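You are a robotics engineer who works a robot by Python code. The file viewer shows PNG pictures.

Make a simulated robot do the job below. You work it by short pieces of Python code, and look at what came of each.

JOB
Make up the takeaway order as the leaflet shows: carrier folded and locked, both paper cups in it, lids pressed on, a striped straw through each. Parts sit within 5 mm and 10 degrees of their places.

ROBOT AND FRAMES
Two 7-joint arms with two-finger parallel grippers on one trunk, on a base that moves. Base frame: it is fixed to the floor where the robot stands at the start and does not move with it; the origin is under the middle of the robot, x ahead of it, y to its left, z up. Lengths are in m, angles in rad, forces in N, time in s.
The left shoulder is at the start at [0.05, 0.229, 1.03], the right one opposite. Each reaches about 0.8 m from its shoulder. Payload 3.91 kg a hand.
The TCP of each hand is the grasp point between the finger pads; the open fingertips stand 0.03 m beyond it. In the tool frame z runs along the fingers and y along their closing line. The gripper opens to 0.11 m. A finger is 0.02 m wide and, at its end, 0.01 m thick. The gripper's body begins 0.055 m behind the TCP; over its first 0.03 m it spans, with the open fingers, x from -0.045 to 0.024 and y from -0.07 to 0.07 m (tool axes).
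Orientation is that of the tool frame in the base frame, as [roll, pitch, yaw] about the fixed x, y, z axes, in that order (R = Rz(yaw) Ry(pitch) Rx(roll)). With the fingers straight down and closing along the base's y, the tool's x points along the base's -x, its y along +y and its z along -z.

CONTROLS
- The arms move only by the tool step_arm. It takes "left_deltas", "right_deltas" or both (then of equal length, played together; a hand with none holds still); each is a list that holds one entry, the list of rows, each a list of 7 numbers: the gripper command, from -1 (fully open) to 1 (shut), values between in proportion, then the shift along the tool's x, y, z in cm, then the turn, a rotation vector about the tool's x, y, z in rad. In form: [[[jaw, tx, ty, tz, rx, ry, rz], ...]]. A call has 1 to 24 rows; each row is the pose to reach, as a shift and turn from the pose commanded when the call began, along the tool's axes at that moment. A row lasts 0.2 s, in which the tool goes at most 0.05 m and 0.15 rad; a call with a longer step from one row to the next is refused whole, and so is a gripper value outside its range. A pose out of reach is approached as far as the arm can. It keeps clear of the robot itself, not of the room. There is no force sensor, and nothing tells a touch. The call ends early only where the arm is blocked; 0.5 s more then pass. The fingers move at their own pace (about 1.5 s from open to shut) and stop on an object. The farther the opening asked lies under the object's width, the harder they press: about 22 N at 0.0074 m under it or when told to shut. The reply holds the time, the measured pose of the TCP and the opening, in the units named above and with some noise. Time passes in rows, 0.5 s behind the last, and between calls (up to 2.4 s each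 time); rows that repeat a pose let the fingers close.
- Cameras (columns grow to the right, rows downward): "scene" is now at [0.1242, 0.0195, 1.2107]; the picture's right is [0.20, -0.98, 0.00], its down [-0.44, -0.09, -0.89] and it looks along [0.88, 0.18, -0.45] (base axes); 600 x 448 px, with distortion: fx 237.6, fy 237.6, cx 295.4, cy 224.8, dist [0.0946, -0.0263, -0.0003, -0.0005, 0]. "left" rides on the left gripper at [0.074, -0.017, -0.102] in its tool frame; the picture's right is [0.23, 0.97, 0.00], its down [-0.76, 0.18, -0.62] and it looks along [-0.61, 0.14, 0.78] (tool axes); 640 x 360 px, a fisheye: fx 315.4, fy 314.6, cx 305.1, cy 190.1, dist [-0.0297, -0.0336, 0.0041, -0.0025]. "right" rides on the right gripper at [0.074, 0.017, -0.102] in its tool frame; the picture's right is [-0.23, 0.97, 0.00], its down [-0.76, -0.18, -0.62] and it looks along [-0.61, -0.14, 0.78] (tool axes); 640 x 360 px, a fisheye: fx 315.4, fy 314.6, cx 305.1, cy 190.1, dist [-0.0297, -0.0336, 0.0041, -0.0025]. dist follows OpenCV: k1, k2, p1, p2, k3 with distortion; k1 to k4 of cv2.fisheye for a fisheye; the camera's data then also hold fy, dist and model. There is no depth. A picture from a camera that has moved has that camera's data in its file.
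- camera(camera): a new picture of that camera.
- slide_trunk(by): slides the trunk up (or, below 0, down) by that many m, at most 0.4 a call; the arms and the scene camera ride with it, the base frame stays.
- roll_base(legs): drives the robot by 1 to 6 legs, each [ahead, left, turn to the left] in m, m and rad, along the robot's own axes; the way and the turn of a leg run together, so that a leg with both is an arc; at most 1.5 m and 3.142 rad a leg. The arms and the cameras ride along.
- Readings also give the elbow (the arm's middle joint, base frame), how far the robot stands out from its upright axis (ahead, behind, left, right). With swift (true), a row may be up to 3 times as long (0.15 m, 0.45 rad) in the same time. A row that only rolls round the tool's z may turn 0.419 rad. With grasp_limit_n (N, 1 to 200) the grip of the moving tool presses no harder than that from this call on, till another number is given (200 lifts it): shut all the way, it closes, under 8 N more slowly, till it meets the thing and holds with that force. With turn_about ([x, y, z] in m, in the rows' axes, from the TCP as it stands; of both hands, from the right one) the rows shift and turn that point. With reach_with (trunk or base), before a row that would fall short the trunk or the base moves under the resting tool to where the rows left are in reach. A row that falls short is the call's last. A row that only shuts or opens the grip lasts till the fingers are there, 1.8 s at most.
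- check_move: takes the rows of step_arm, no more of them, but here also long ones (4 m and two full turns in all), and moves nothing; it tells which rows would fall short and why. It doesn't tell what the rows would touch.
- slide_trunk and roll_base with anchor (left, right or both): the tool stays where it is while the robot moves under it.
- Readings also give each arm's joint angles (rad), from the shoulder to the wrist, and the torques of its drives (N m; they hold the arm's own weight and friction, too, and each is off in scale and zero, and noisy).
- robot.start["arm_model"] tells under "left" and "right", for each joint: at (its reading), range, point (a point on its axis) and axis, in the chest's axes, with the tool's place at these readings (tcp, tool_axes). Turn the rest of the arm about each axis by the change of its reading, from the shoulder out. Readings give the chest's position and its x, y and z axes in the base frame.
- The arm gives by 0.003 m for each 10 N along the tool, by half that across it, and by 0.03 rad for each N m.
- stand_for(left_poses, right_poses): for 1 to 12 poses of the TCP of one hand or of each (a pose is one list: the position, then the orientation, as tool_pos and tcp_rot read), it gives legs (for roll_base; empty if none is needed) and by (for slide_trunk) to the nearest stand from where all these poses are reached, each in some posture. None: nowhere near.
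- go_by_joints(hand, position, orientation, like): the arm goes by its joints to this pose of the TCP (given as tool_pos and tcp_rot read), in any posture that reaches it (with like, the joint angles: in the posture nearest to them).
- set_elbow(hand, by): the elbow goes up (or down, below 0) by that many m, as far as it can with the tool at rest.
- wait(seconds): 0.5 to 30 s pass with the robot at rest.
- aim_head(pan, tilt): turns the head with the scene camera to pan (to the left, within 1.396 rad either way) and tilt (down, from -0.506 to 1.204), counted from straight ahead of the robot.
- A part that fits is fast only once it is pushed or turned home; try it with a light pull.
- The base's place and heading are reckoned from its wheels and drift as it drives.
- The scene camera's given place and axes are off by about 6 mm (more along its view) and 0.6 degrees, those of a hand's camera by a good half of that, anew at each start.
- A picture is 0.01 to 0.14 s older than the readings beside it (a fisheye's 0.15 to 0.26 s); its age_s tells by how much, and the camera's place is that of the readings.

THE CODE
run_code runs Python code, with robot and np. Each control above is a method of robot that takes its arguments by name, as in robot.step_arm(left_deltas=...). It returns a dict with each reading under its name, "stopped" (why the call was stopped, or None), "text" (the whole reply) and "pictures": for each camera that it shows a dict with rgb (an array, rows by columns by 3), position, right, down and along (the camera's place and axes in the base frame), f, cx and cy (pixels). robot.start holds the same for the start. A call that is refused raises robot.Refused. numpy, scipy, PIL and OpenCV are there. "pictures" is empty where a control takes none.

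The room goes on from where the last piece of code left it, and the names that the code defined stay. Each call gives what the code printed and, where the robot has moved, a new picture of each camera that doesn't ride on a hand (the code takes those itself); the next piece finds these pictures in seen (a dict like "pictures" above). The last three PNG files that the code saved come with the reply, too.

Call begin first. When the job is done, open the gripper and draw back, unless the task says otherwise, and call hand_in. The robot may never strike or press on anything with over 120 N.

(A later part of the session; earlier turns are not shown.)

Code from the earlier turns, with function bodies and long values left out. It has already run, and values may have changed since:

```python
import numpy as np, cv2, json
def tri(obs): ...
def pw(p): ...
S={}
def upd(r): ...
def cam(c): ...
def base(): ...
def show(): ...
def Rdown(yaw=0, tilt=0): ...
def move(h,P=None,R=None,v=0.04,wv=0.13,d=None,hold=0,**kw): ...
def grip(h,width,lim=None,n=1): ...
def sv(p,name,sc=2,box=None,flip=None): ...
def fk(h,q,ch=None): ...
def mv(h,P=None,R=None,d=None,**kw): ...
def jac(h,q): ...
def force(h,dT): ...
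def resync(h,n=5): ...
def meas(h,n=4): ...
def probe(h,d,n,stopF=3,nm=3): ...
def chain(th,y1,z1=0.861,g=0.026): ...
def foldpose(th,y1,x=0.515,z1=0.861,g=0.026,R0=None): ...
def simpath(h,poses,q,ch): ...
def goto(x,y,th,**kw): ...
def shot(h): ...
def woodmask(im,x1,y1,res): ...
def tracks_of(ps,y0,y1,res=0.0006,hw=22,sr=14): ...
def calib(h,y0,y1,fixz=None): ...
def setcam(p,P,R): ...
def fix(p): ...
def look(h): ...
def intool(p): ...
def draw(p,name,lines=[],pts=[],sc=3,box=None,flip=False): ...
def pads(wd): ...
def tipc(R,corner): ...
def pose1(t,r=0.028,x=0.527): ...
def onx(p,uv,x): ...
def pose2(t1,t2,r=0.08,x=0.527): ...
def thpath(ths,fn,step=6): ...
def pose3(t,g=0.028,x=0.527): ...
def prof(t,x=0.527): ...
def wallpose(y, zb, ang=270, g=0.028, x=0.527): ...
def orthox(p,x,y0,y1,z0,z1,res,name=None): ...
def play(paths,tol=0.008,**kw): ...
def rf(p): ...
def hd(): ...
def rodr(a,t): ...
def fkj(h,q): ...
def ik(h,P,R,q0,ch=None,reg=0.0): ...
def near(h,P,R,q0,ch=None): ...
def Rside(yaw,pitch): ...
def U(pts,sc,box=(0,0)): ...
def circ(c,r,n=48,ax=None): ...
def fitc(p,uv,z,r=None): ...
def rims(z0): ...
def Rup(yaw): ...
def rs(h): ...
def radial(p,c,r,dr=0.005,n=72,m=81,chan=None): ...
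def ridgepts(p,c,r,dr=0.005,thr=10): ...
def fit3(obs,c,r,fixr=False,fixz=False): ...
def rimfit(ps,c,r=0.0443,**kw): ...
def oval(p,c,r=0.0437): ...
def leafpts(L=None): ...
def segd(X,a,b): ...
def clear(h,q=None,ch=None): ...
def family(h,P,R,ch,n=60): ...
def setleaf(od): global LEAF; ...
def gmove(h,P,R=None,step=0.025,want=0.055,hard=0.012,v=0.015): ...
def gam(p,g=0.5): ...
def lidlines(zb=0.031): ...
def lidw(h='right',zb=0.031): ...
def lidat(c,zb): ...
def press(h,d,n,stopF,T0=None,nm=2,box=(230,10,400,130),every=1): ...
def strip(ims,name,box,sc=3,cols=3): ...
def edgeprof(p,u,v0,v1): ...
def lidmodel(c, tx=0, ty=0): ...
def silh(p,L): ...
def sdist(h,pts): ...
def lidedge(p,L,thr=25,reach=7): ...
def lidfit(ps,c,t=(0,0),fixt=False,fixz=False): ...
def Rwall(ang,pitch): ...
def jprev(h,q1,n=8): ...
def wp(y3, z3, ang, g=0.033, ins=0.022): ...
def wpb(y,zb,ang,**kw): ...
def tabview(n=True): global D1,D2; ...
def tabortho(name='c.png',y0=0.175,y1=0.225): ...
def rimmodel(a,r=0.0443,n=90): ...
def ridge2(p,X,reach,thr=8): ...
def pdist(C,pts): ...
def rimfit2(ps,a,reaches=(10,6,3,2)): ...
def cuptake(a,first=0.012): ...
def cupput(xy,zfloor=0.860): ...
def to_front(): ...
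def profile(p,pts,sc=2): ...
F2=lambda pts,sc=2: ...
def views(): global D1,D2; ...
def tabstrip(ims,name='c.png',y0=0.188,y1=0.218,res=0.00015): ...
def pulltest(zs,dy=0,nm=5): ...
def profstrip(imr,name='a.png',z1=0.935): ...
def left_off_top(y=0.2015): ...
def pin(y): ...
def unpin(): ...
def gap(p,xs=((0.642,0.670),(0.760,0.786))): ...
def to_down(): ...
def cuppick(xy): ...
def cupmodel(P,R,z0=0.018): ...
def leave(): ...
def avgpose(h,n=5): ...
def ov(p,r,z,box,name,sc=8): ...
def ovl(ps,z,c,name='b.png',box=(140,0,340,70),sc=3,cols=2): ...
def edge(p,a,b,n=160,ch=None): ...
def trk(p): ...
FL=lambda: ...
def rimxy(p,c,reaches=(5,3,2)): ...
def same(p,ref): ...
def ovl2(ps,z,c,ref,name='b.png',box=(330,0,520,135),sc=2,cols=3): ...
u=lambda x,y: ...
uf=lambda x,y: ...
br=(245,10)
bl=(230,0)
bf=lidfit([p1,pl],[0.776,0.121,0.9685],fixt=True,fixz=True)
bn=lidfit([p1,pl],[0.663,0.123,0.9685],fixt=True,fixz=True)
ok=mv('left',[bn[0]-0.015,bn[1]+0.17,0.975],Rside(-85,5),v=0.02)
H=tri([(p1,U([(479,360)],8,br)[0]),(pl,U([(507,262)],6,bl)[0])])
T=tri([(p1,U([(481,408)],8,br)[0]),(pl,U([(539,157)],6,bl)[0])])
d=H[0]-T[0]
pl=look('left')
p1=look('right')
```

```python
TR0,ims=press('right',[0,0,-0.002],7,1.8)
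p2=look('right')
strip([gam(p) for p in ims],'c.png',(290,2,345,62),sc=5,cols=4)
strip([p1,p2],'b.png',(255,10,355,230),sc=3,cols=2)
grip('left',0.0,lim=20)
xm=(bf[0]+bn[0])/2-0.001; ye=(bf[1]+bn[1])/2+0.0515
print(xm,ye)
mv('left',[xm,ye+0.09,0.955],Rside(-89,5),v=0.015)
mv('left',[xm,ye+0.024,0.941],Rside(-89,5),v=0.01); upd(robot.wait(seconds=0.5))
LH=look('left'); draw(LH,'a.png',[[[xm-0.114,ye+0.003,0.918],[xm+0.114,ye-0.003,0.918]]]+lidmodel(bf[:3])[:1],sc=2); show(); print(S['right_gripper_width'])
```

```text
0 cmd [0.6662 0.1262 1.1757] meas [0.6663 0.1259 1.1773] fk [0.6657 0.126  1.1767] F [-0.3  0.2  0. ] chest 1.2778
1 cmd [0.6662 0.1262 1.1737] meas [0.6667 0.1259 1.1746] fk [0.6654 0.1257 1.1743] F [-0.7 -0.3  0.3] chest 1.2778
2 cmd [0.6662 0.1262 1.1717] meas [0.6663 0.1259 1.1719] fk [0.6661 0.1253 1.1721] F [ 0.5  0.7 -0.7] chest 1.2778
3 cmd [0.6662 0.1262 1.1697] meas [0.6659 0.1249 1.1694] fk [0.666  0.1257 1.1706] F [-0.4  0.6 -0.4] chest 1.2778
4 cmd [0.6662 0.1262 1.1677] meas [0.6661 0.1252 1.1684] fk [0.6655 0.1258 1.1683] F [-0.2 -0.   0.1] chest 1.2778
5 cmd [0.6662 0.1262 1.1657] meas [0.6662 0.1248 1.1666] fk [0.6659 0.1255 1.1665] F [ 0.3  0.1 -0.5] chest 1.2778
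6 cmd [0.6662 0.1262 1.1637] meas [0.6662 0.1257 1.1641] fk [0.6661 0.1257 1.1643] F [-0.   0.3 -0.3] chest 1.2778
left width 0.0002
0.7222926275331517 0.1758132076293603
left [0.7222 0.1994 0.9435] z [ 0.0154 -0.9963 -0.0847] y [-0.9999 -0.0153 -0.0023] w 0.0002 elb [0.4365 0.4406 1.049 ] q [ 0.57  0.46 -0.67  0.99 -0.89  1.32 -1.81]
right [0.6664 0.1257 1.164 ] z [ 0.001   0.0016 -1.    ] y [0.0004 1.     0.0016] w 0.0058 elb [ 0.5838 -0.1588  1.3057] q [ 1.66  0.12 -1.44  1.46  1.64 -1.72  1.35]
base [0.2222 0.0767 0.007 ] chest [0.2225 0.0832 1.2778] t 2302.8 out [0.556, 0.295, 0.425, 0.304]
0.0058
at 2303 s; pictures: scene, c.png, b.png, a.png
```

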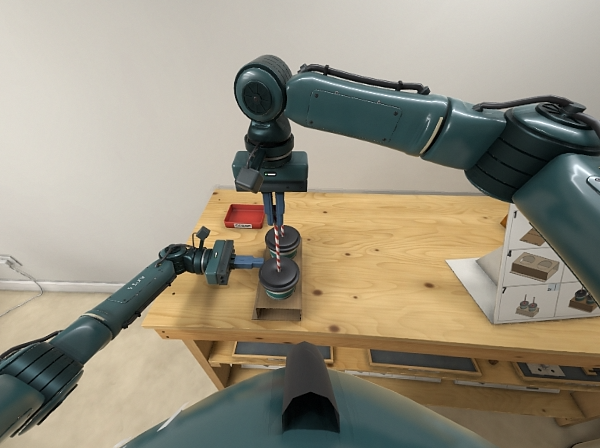

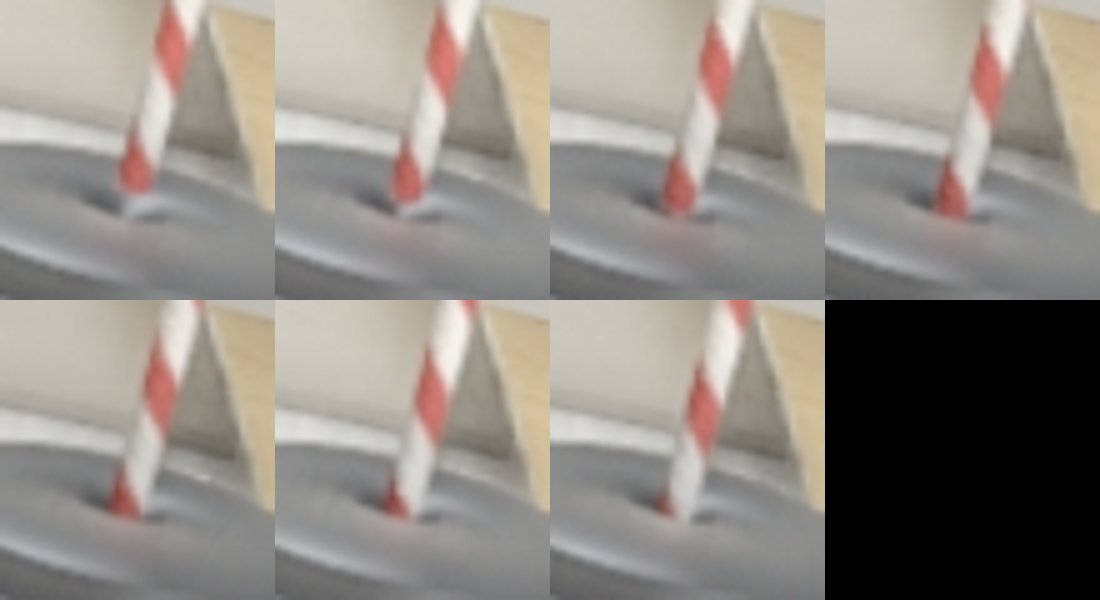

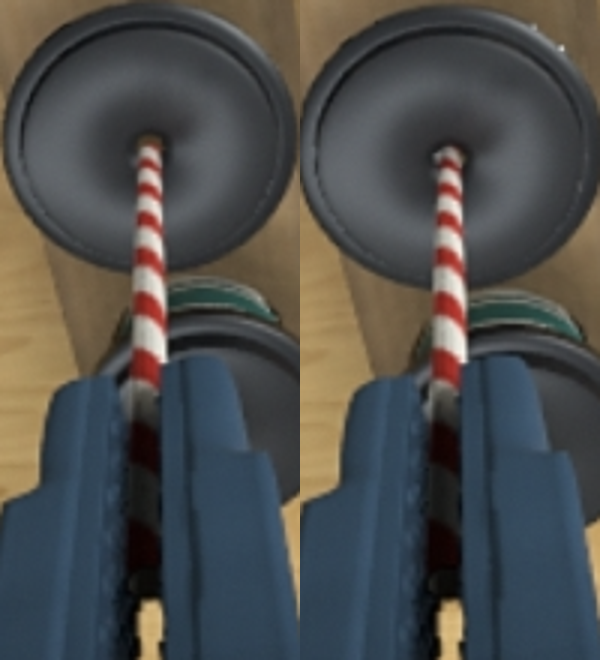

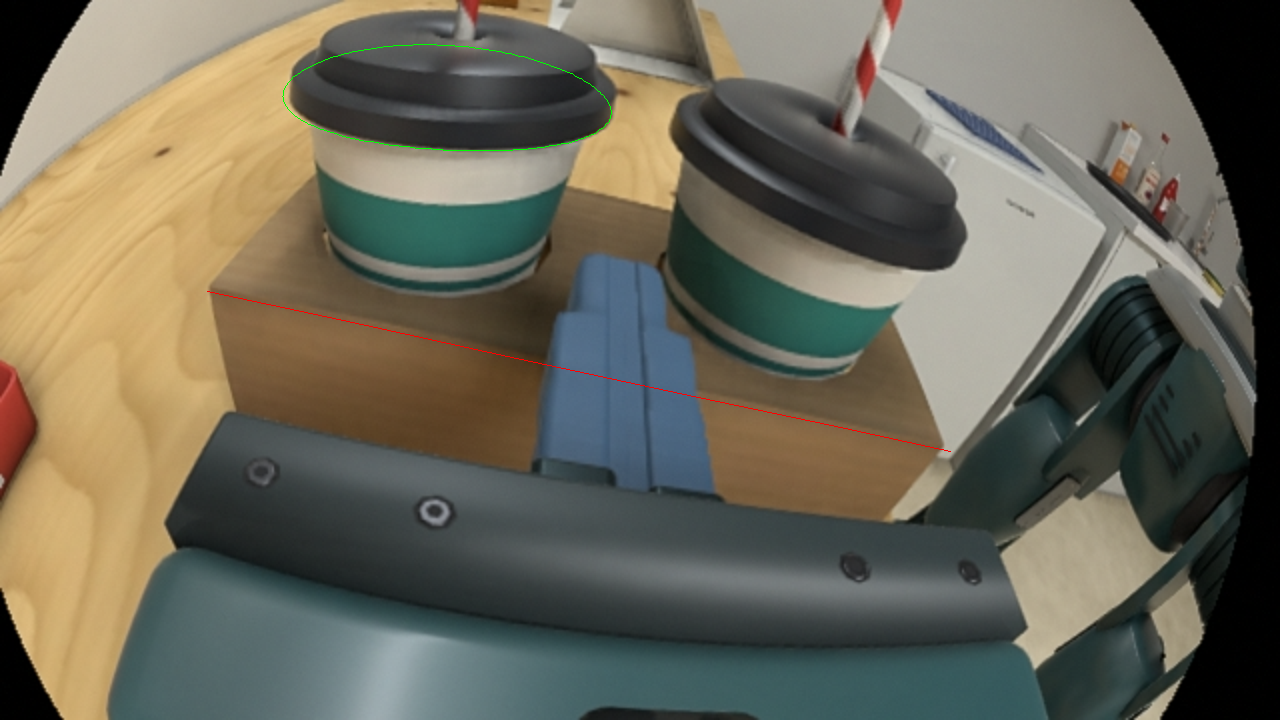

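```python
move('left',d=[0,0,-0.008],v=0.003)
TL0,_=press('left',[0,0,-0.001],10,4.5)
L0=look('left'); Gs=[look('right')]
for i in range(6):
    P,R,T0=meas('right',2)
    move('right',d=[0,0,-0.0163],v=0.003); P,R,T=meas('right',2)
    F=force('right',T-T0); Gs.append(look('right')); print(P,fk('right',S['right_joint angles'])[0],np.round(F,1),S['right_gripper_width'])
    if F[2]>2: break
if F[2]<=2: TR0,_=press('right',[0,0,-0.0011],12,2.2)
Gs.append(look('right'))
strip(Gs,'a.png',(255,20,355,230),sc=3,cols=4); L1=look('left'); strip([L0,L1],'b.png',(320,0,520,190),sc=3,cols=2); FL()
```

```text
0 cmd [0.7223 0.1998 0.932 ] meas [0.7223 0.2001 0.9334] fk [0.7222 0.2011 0.933 ] F [-0.1  0.4 -0.1] chest 1.2778
1 cmd [0.7223 0.1998 0.931 ] meas [0.7222 0.2021 0.9333] fk [0.7222 0.2009 0.9321] F [-0.   0.3 -0. ] chest 1.2778
2 cmd [0.7223 0.1998 0.93  ] meas [0.7219 0.2001 0.932 ] fk [0.7223 0.201  0.9313] F [-0.2  0.5 -0. ] chest 1.2778
3 cmd [0.7223 0.1998 0.929 ] meas [0.7219 0.2001 0.9316] fk [0.7224 0.2003 0.9313] F [-0.2  0.7  2.9] chest 1.2778
4 cmd [0.7223 0.1998 0.928 ] meas [0.7231 0.1997 0.9306] fk [0.7222 0.2002 0.931 ] F [-0.3  0.5  5.5] chest 1.2784
[0.6657 0.1249 1.1484] [0.6646 0.1258 1.1479] [-0.4 -0.2 -0.8] 0.0058
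[0.6649 0.1252 1.1325] [0.6641 0.1253 1.1318] [ 1.1  1.1 -0.6] 0.0058
[0.6665 0.1242 1.1151] [0.6654 0.1246 1.1162] [-0.4 -0.  -0.6] 0.0058
[0.6645 0.1255 1.0978] [0.6648 0.1264 1.0998] [ 0.4 -0.2 -0.7] 0.0058
[0.6657 0.1253 1.0828] [0.6645 0.1255 1.0831] [-0.3  0.8 -0. ] 0.0058
[0.6649 0.1255 1.0663] [0.6647 0.1252 1.0666] [ 0.6  0.  -0.1] 0.0058
0 cmd [0.6662 0.1262 1.0648] meas [0.6652 0.1255 1.0657] fk [0.6637 0.1254 1.0659] F [-0.5  0.2 -0.2] chest 1.2781
1 cmd [0.6662 0.1262 1.0637] meas [0.6662 0.1249 1.063 ] fk [0.6642 0.1252 1.0644] F [ 0.   1.1 -0. ] chest 1.2781
2 cmd [0.6662 0.1262 1.0626] meas [0.6673 0.1242 1.0629] fk [0.665 0.125 1.063] F [ 0.  -0.2 -0.5] chest 1.2781
3 cmd [0.6662 0.1262 1.0615] meas [0.6661 0.1238 1.0623] fk [0.6646 0.1251 1.0626] F [-0.6  0.5 -0.1] chest 1.2781
4 cmd [0.6662 0.1262 1.0604] meas [0.6658 0.1242 1.0615] fk [0.6642 0.1253 1.0615] F [-0.4  0.8 -0. ] chest 1.2781
5 cmd [0.6662 0.1262 1.0593] meas [0.6647 0.1245 1.0604] fk [0.6647 0.1248 1.0607] F [-0.   1.   0.1] chest 1.2781
6 cmd [0.6662 0.1262 1.0582] meas [0.6661 0.1252 1.0599] fk [0.6654 0.1261 1.0608] F [0.3 0.3 3. ] chest 1.2781
left force [-0.4  0.4  5.1] chest 1.2781
at 2358 s; pictures: scene, a.png, b.png
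```

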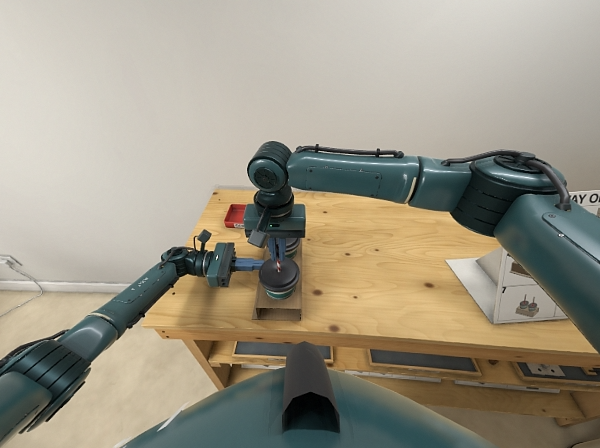

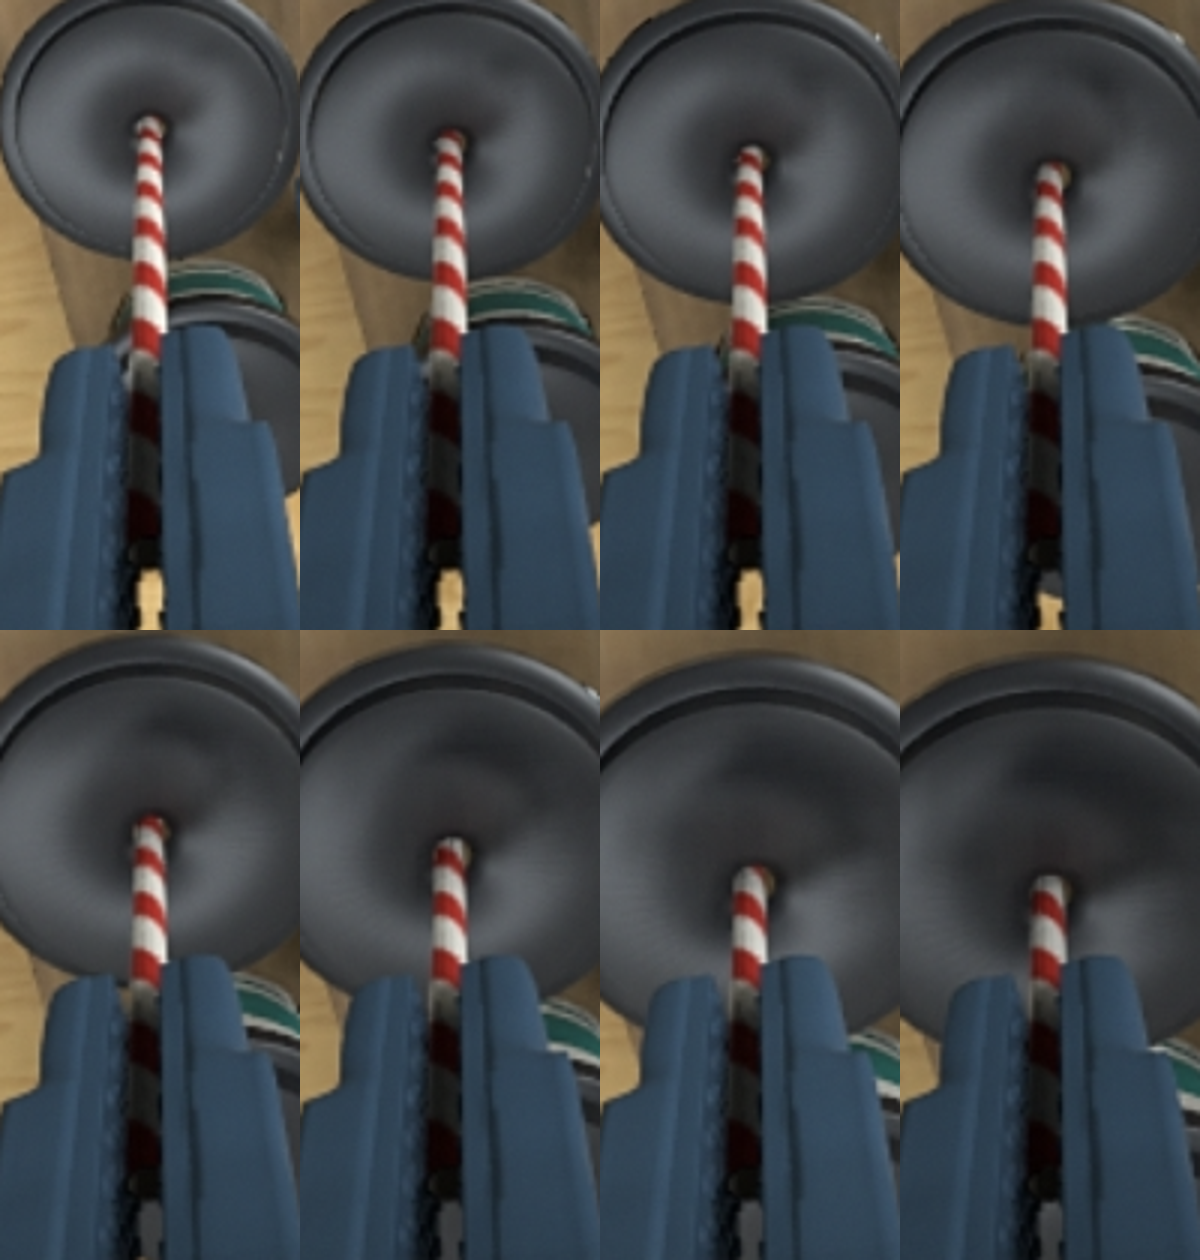

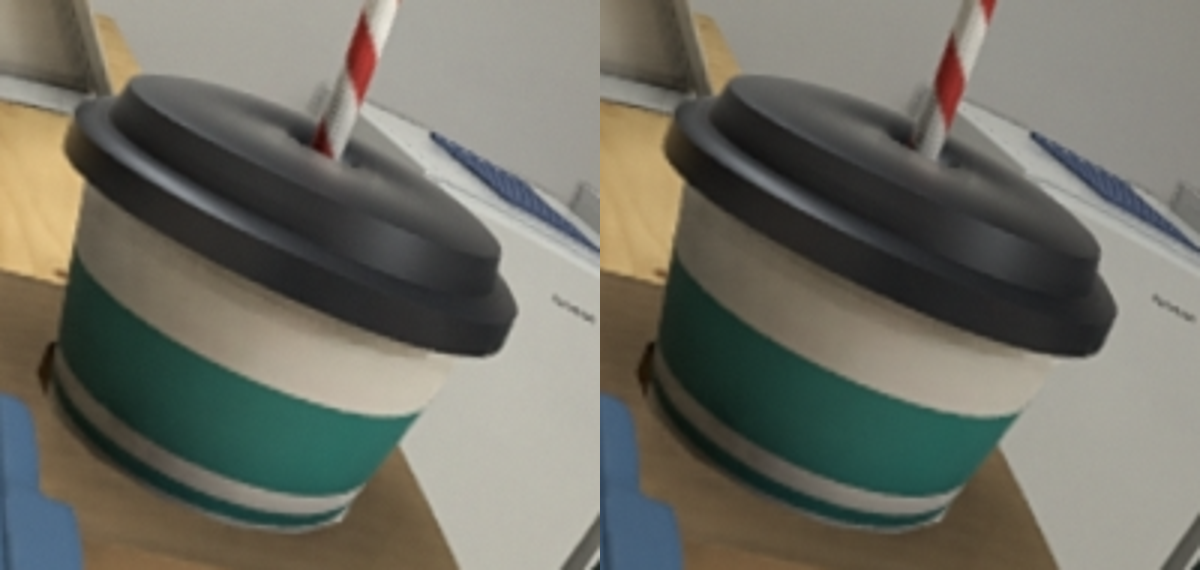

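```python
grip('right',0.03,n=2); upd(robot.wait(seconds=1.0))
G=look('right')
move('right',d=[0,0,0.06],v=0.008); move('right',d=[0,0,0.04],v=0.015)
move('left',d=[0,0,0.006],v=0.0007); move('left',d=[0,0,0.008],v=0.002)
mv('left',[0.722,0.29,0.965],Rside(-89,5),v=0.012)
grip('left',0.11); grip('right',0.11)
mv('left',[0.722,0.33,1.0],Rside(-89,-15),v=0.015)
mv('right',[0.66,0.04,1.16],Rdown(0),v=0.02); upd(robot.wait(seconds=2.0))
F1=look('right'); F2=look('left'); sv(F1,'a.png',2); sv(F2,'b.png',2)
ps=cam('scene'); sv(ps,'c.png',6,box=(215,190,345,335))
```

```text
right width 0.0297
left width 0.1098
right width 0.1099
at 2378 s; pictures: scene, a.png, b.png, c.png
```

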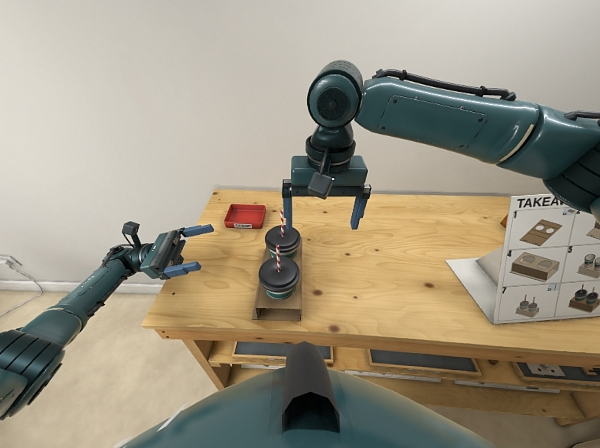

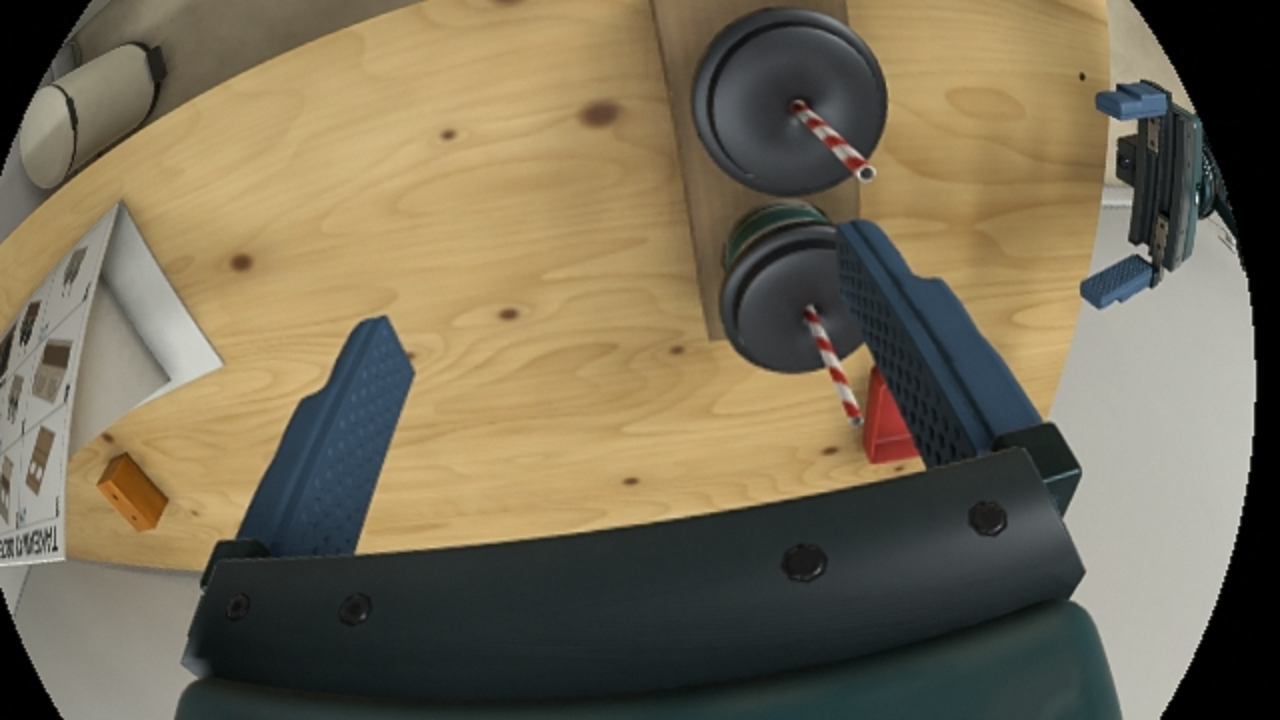

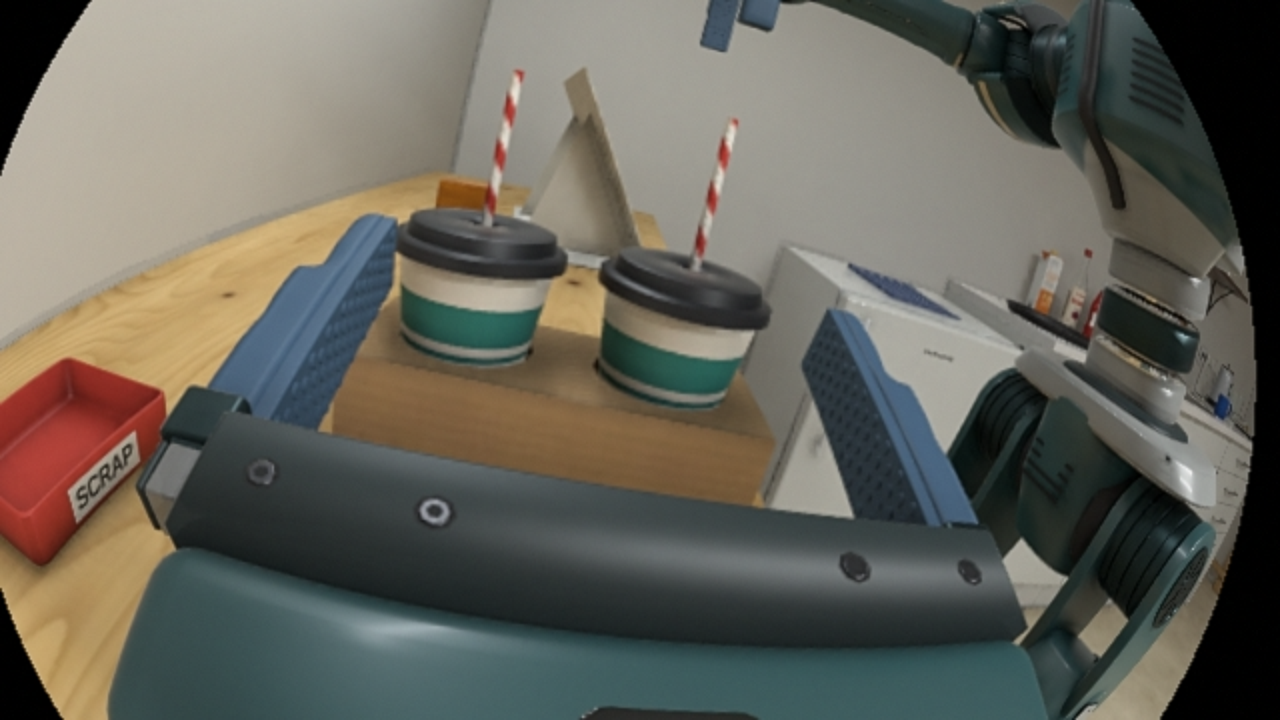

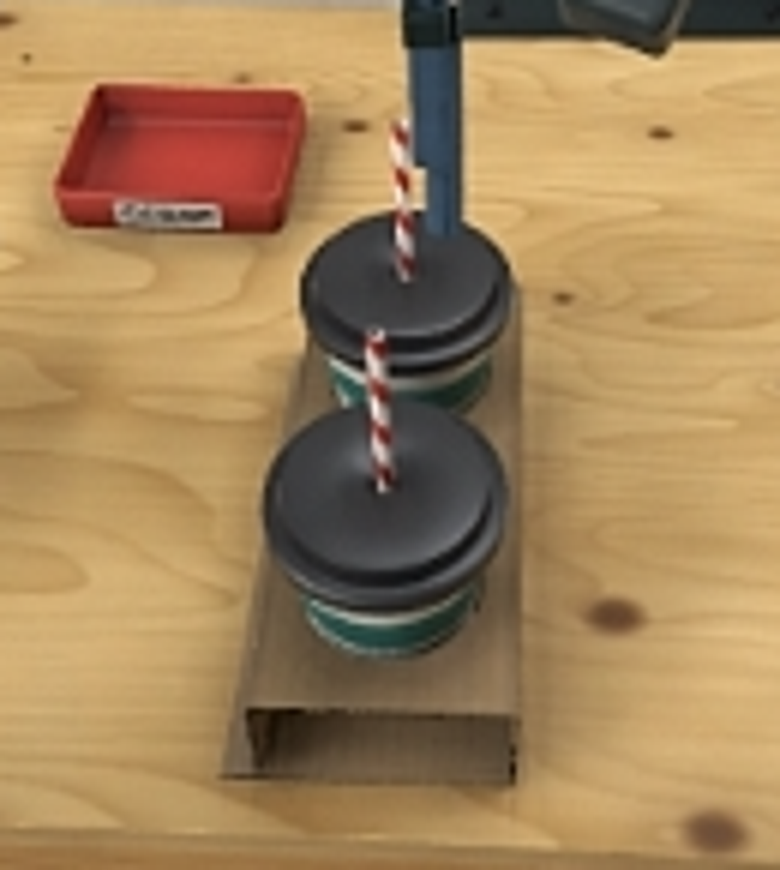

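```python
for nm,(rt,rb,lt,lb) in dict(near=((866,174),(798,106),(734,120),(696,265)),far=((857,423),(809,311),(519,71),(488,221))).items():
    t=tri([(F1,u(*rt)),(F2,u(*lt))]); b=tri([(F1,u(*rb)),(F2,u(*lb))]); d=t[0]-b[0]
    print(nm,t,b,'lean deg %.1f'%np.degrees(np.arctan2(np.hypot(d[0],d[1]),d[2])))
lidfit([F1,F2],[0.6665,0.1254,0.9685]); lidfit([F1,F2],[0.779,0.1225,0.9685])
mv('left',[0.722,0.285,0.945],Rside(-89,5),v=0.015); upd(robot.wait(seconds=1.0))
F3=look('left')
ye=0.1758
E=[[0.608,ye+0.003,0.918],[0.836,ye-0.003,0.918],[0.836,ye-0.003,0.862],[0.608,ye+0.003,0.862],[0.608,ye+0.003,0.918]]
draw(gam(F3,0.7),'a.png',[E],sc=4,box=(130,70,470,260)); sv(gam(F3,0.7),'b.png',4,box=(130,70,470,260))
```

```text
near (array([0.6651, 0.1244, 1.0679]), [0.0005, 0.0005]) (array([0.6636, 0.1233, 0.9863]), [0.0013, 0.0013]) lean deg 1.3
far (array([0.7789, 0.1212, 1.0678]), [0.0, 0.0]) (array([0.7769, 0.1205, 0.9847]), [0.0017, 0.0017]) lean deg 1.4
lid [0.6655 0.1247 0.9677] tilt [0.7843 0.6139] res 0.40 [68, 48]
lid [0.7793 0.1212 0.9666] tilt [1.7447 0.1232] res 0.29 [31, 37]
at 2381 s; pictures: scene, a.png, b.png
```

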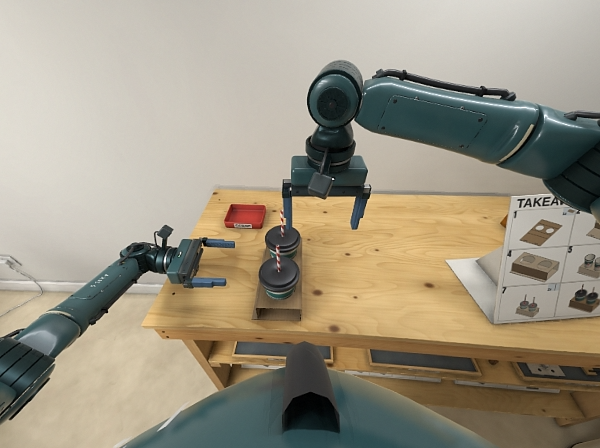

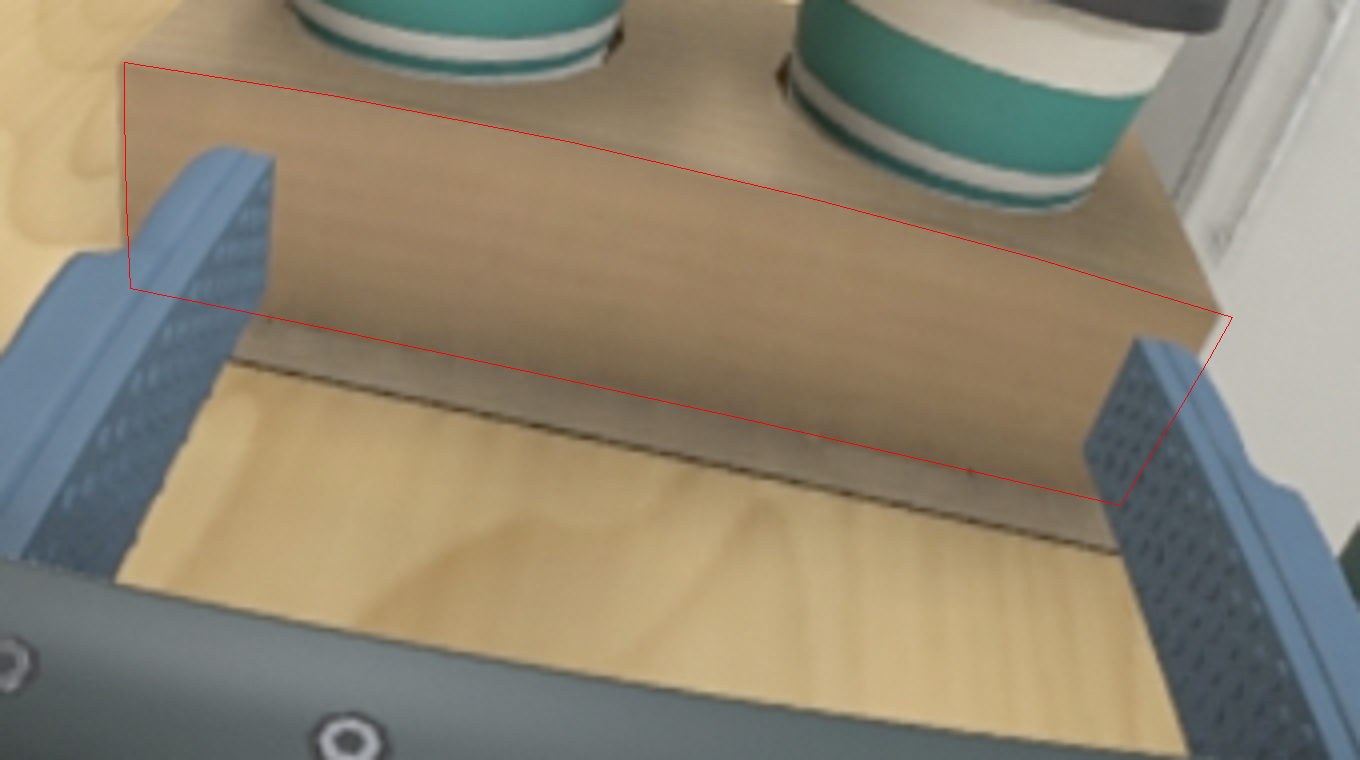

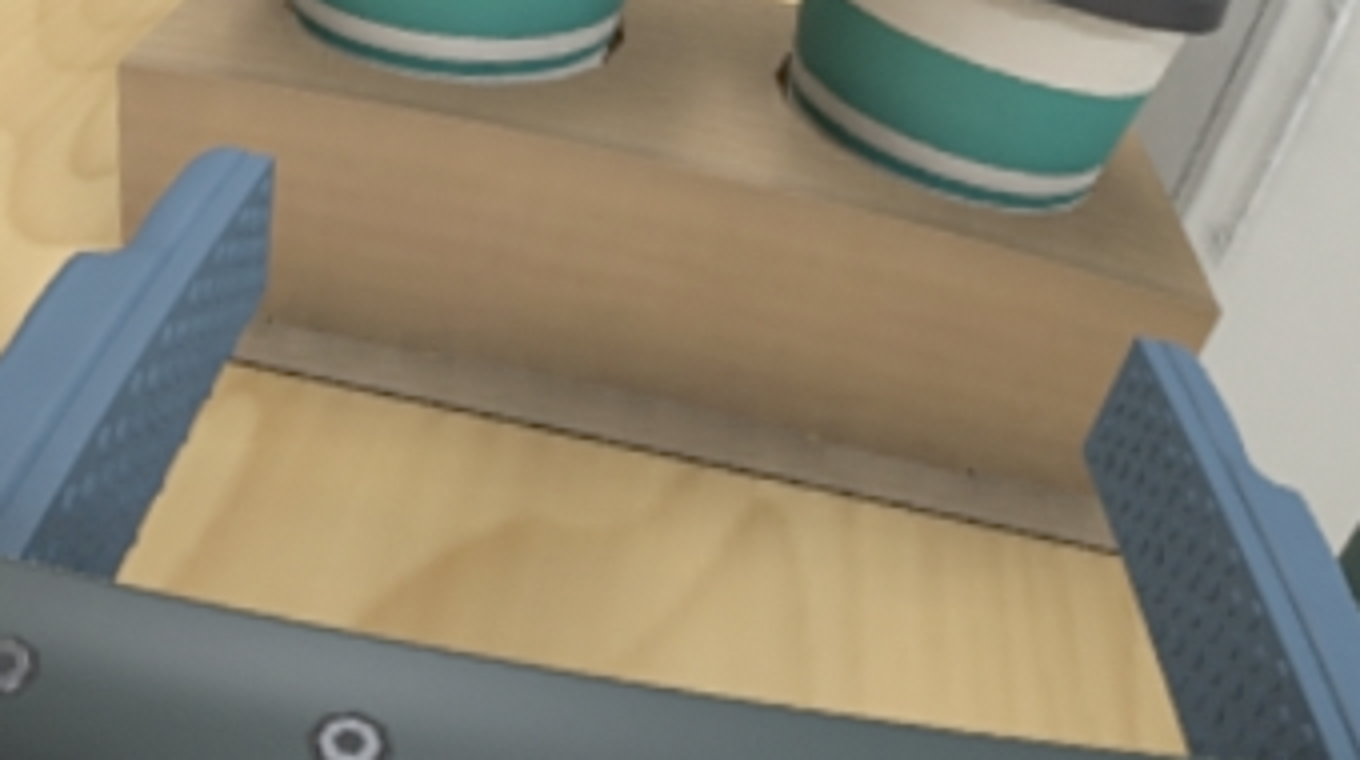

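```python
mv('left',[0.70,0.36,1.02],Rside(-80,-5),v=0.02)
mv('left',[0.62,0.43,1.08],Rside(-55,-5),v=0.025)
mv('right',[0.58,-0.10,1.18],Rdown(0,10),v=0.025)
upd(robot.wait(seconds=10)); show()
ps=cam('scene'); sv(ps,'c.png',6,box=(215,190,345,335)); sv(look('left'),'b.png',2)
```

```text
left [0.6222 0.4288 1.0813] z [ 0.5712 -0.8165  0.0847] y [-0.8194 -0.5732  0.001 ] w 0.1098 elb [0.2204 0.5803 1.1276] q [-0.45  1.03  0.21  1.75 -0.3   0.95 -1.86]
right [ 0.5799 -0.1005  1.1803] z [ 0.1721 -0.0031 -0.9851] y [-0.002   1.     -0.0035] w 0.1099 elb [ 0.4708 -0.3828  1.3015] q [ 1.68  0.94 -1.34  2.28  1.66 -1.74  1.34]
base [0.2222 0.0767 0.007 ] chest [0.2233 0.0832 1.2772] t 2395.7 out [0.472, 0.295, 0.565, 0.532]
at 2396 s; pictures: scene, c.png, b.png
```

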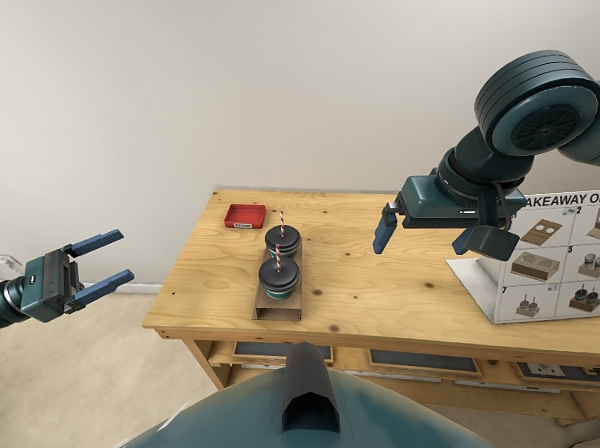

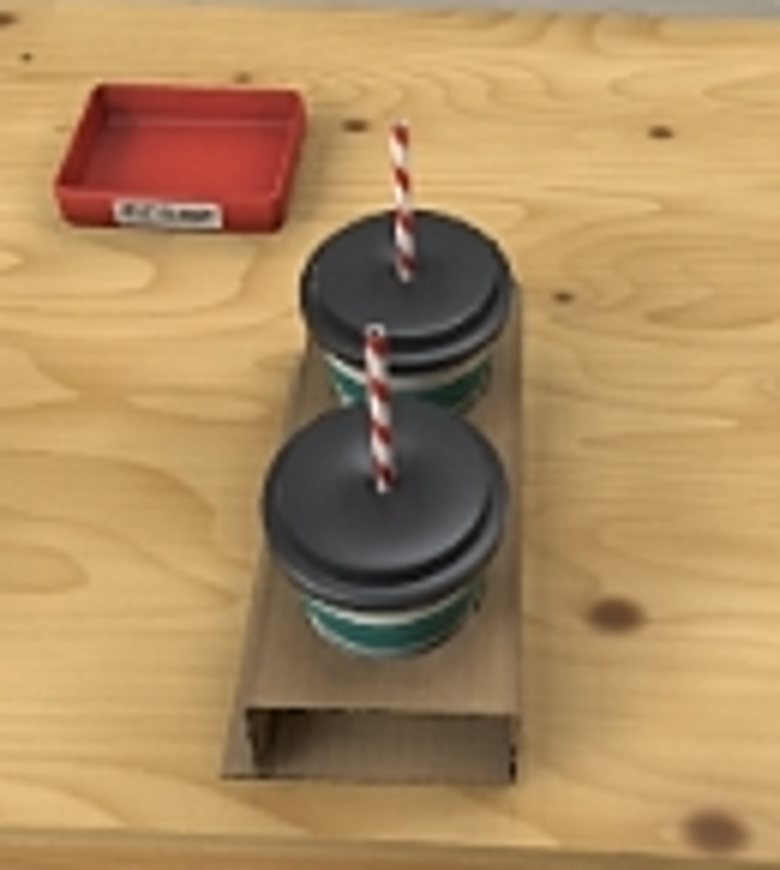

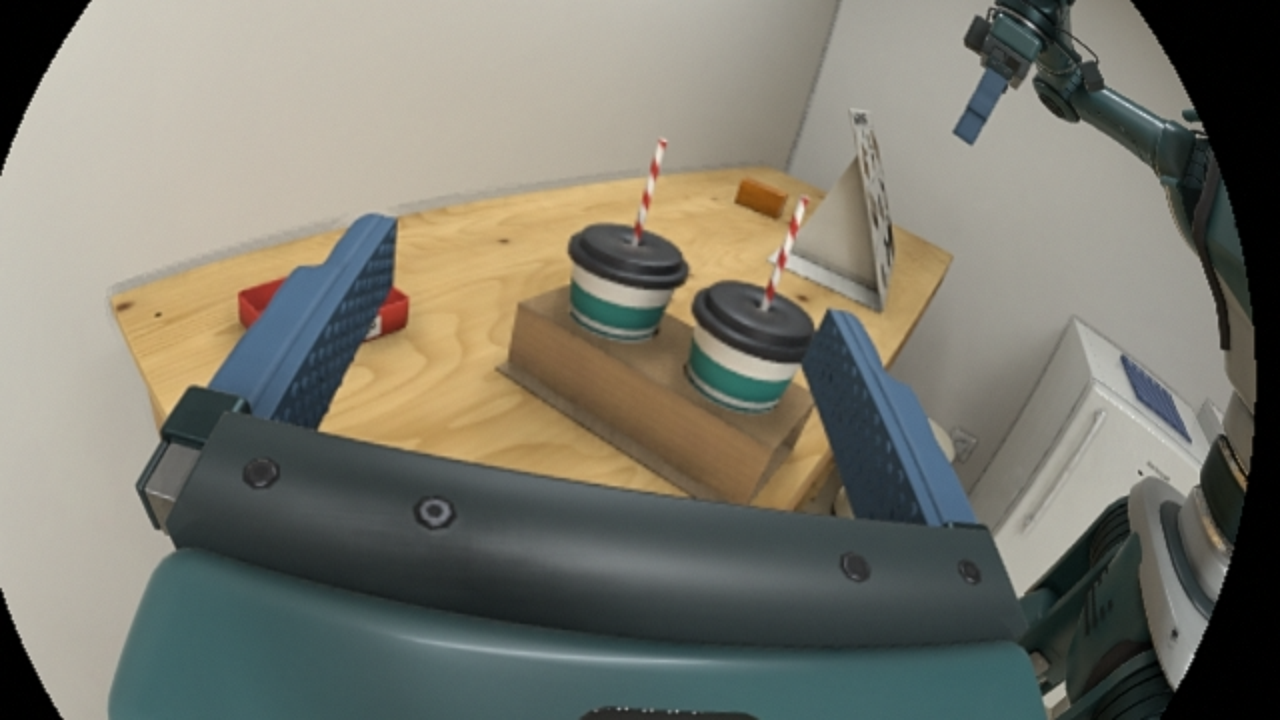

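Request:
hand_in()

```text
Handed in.
```

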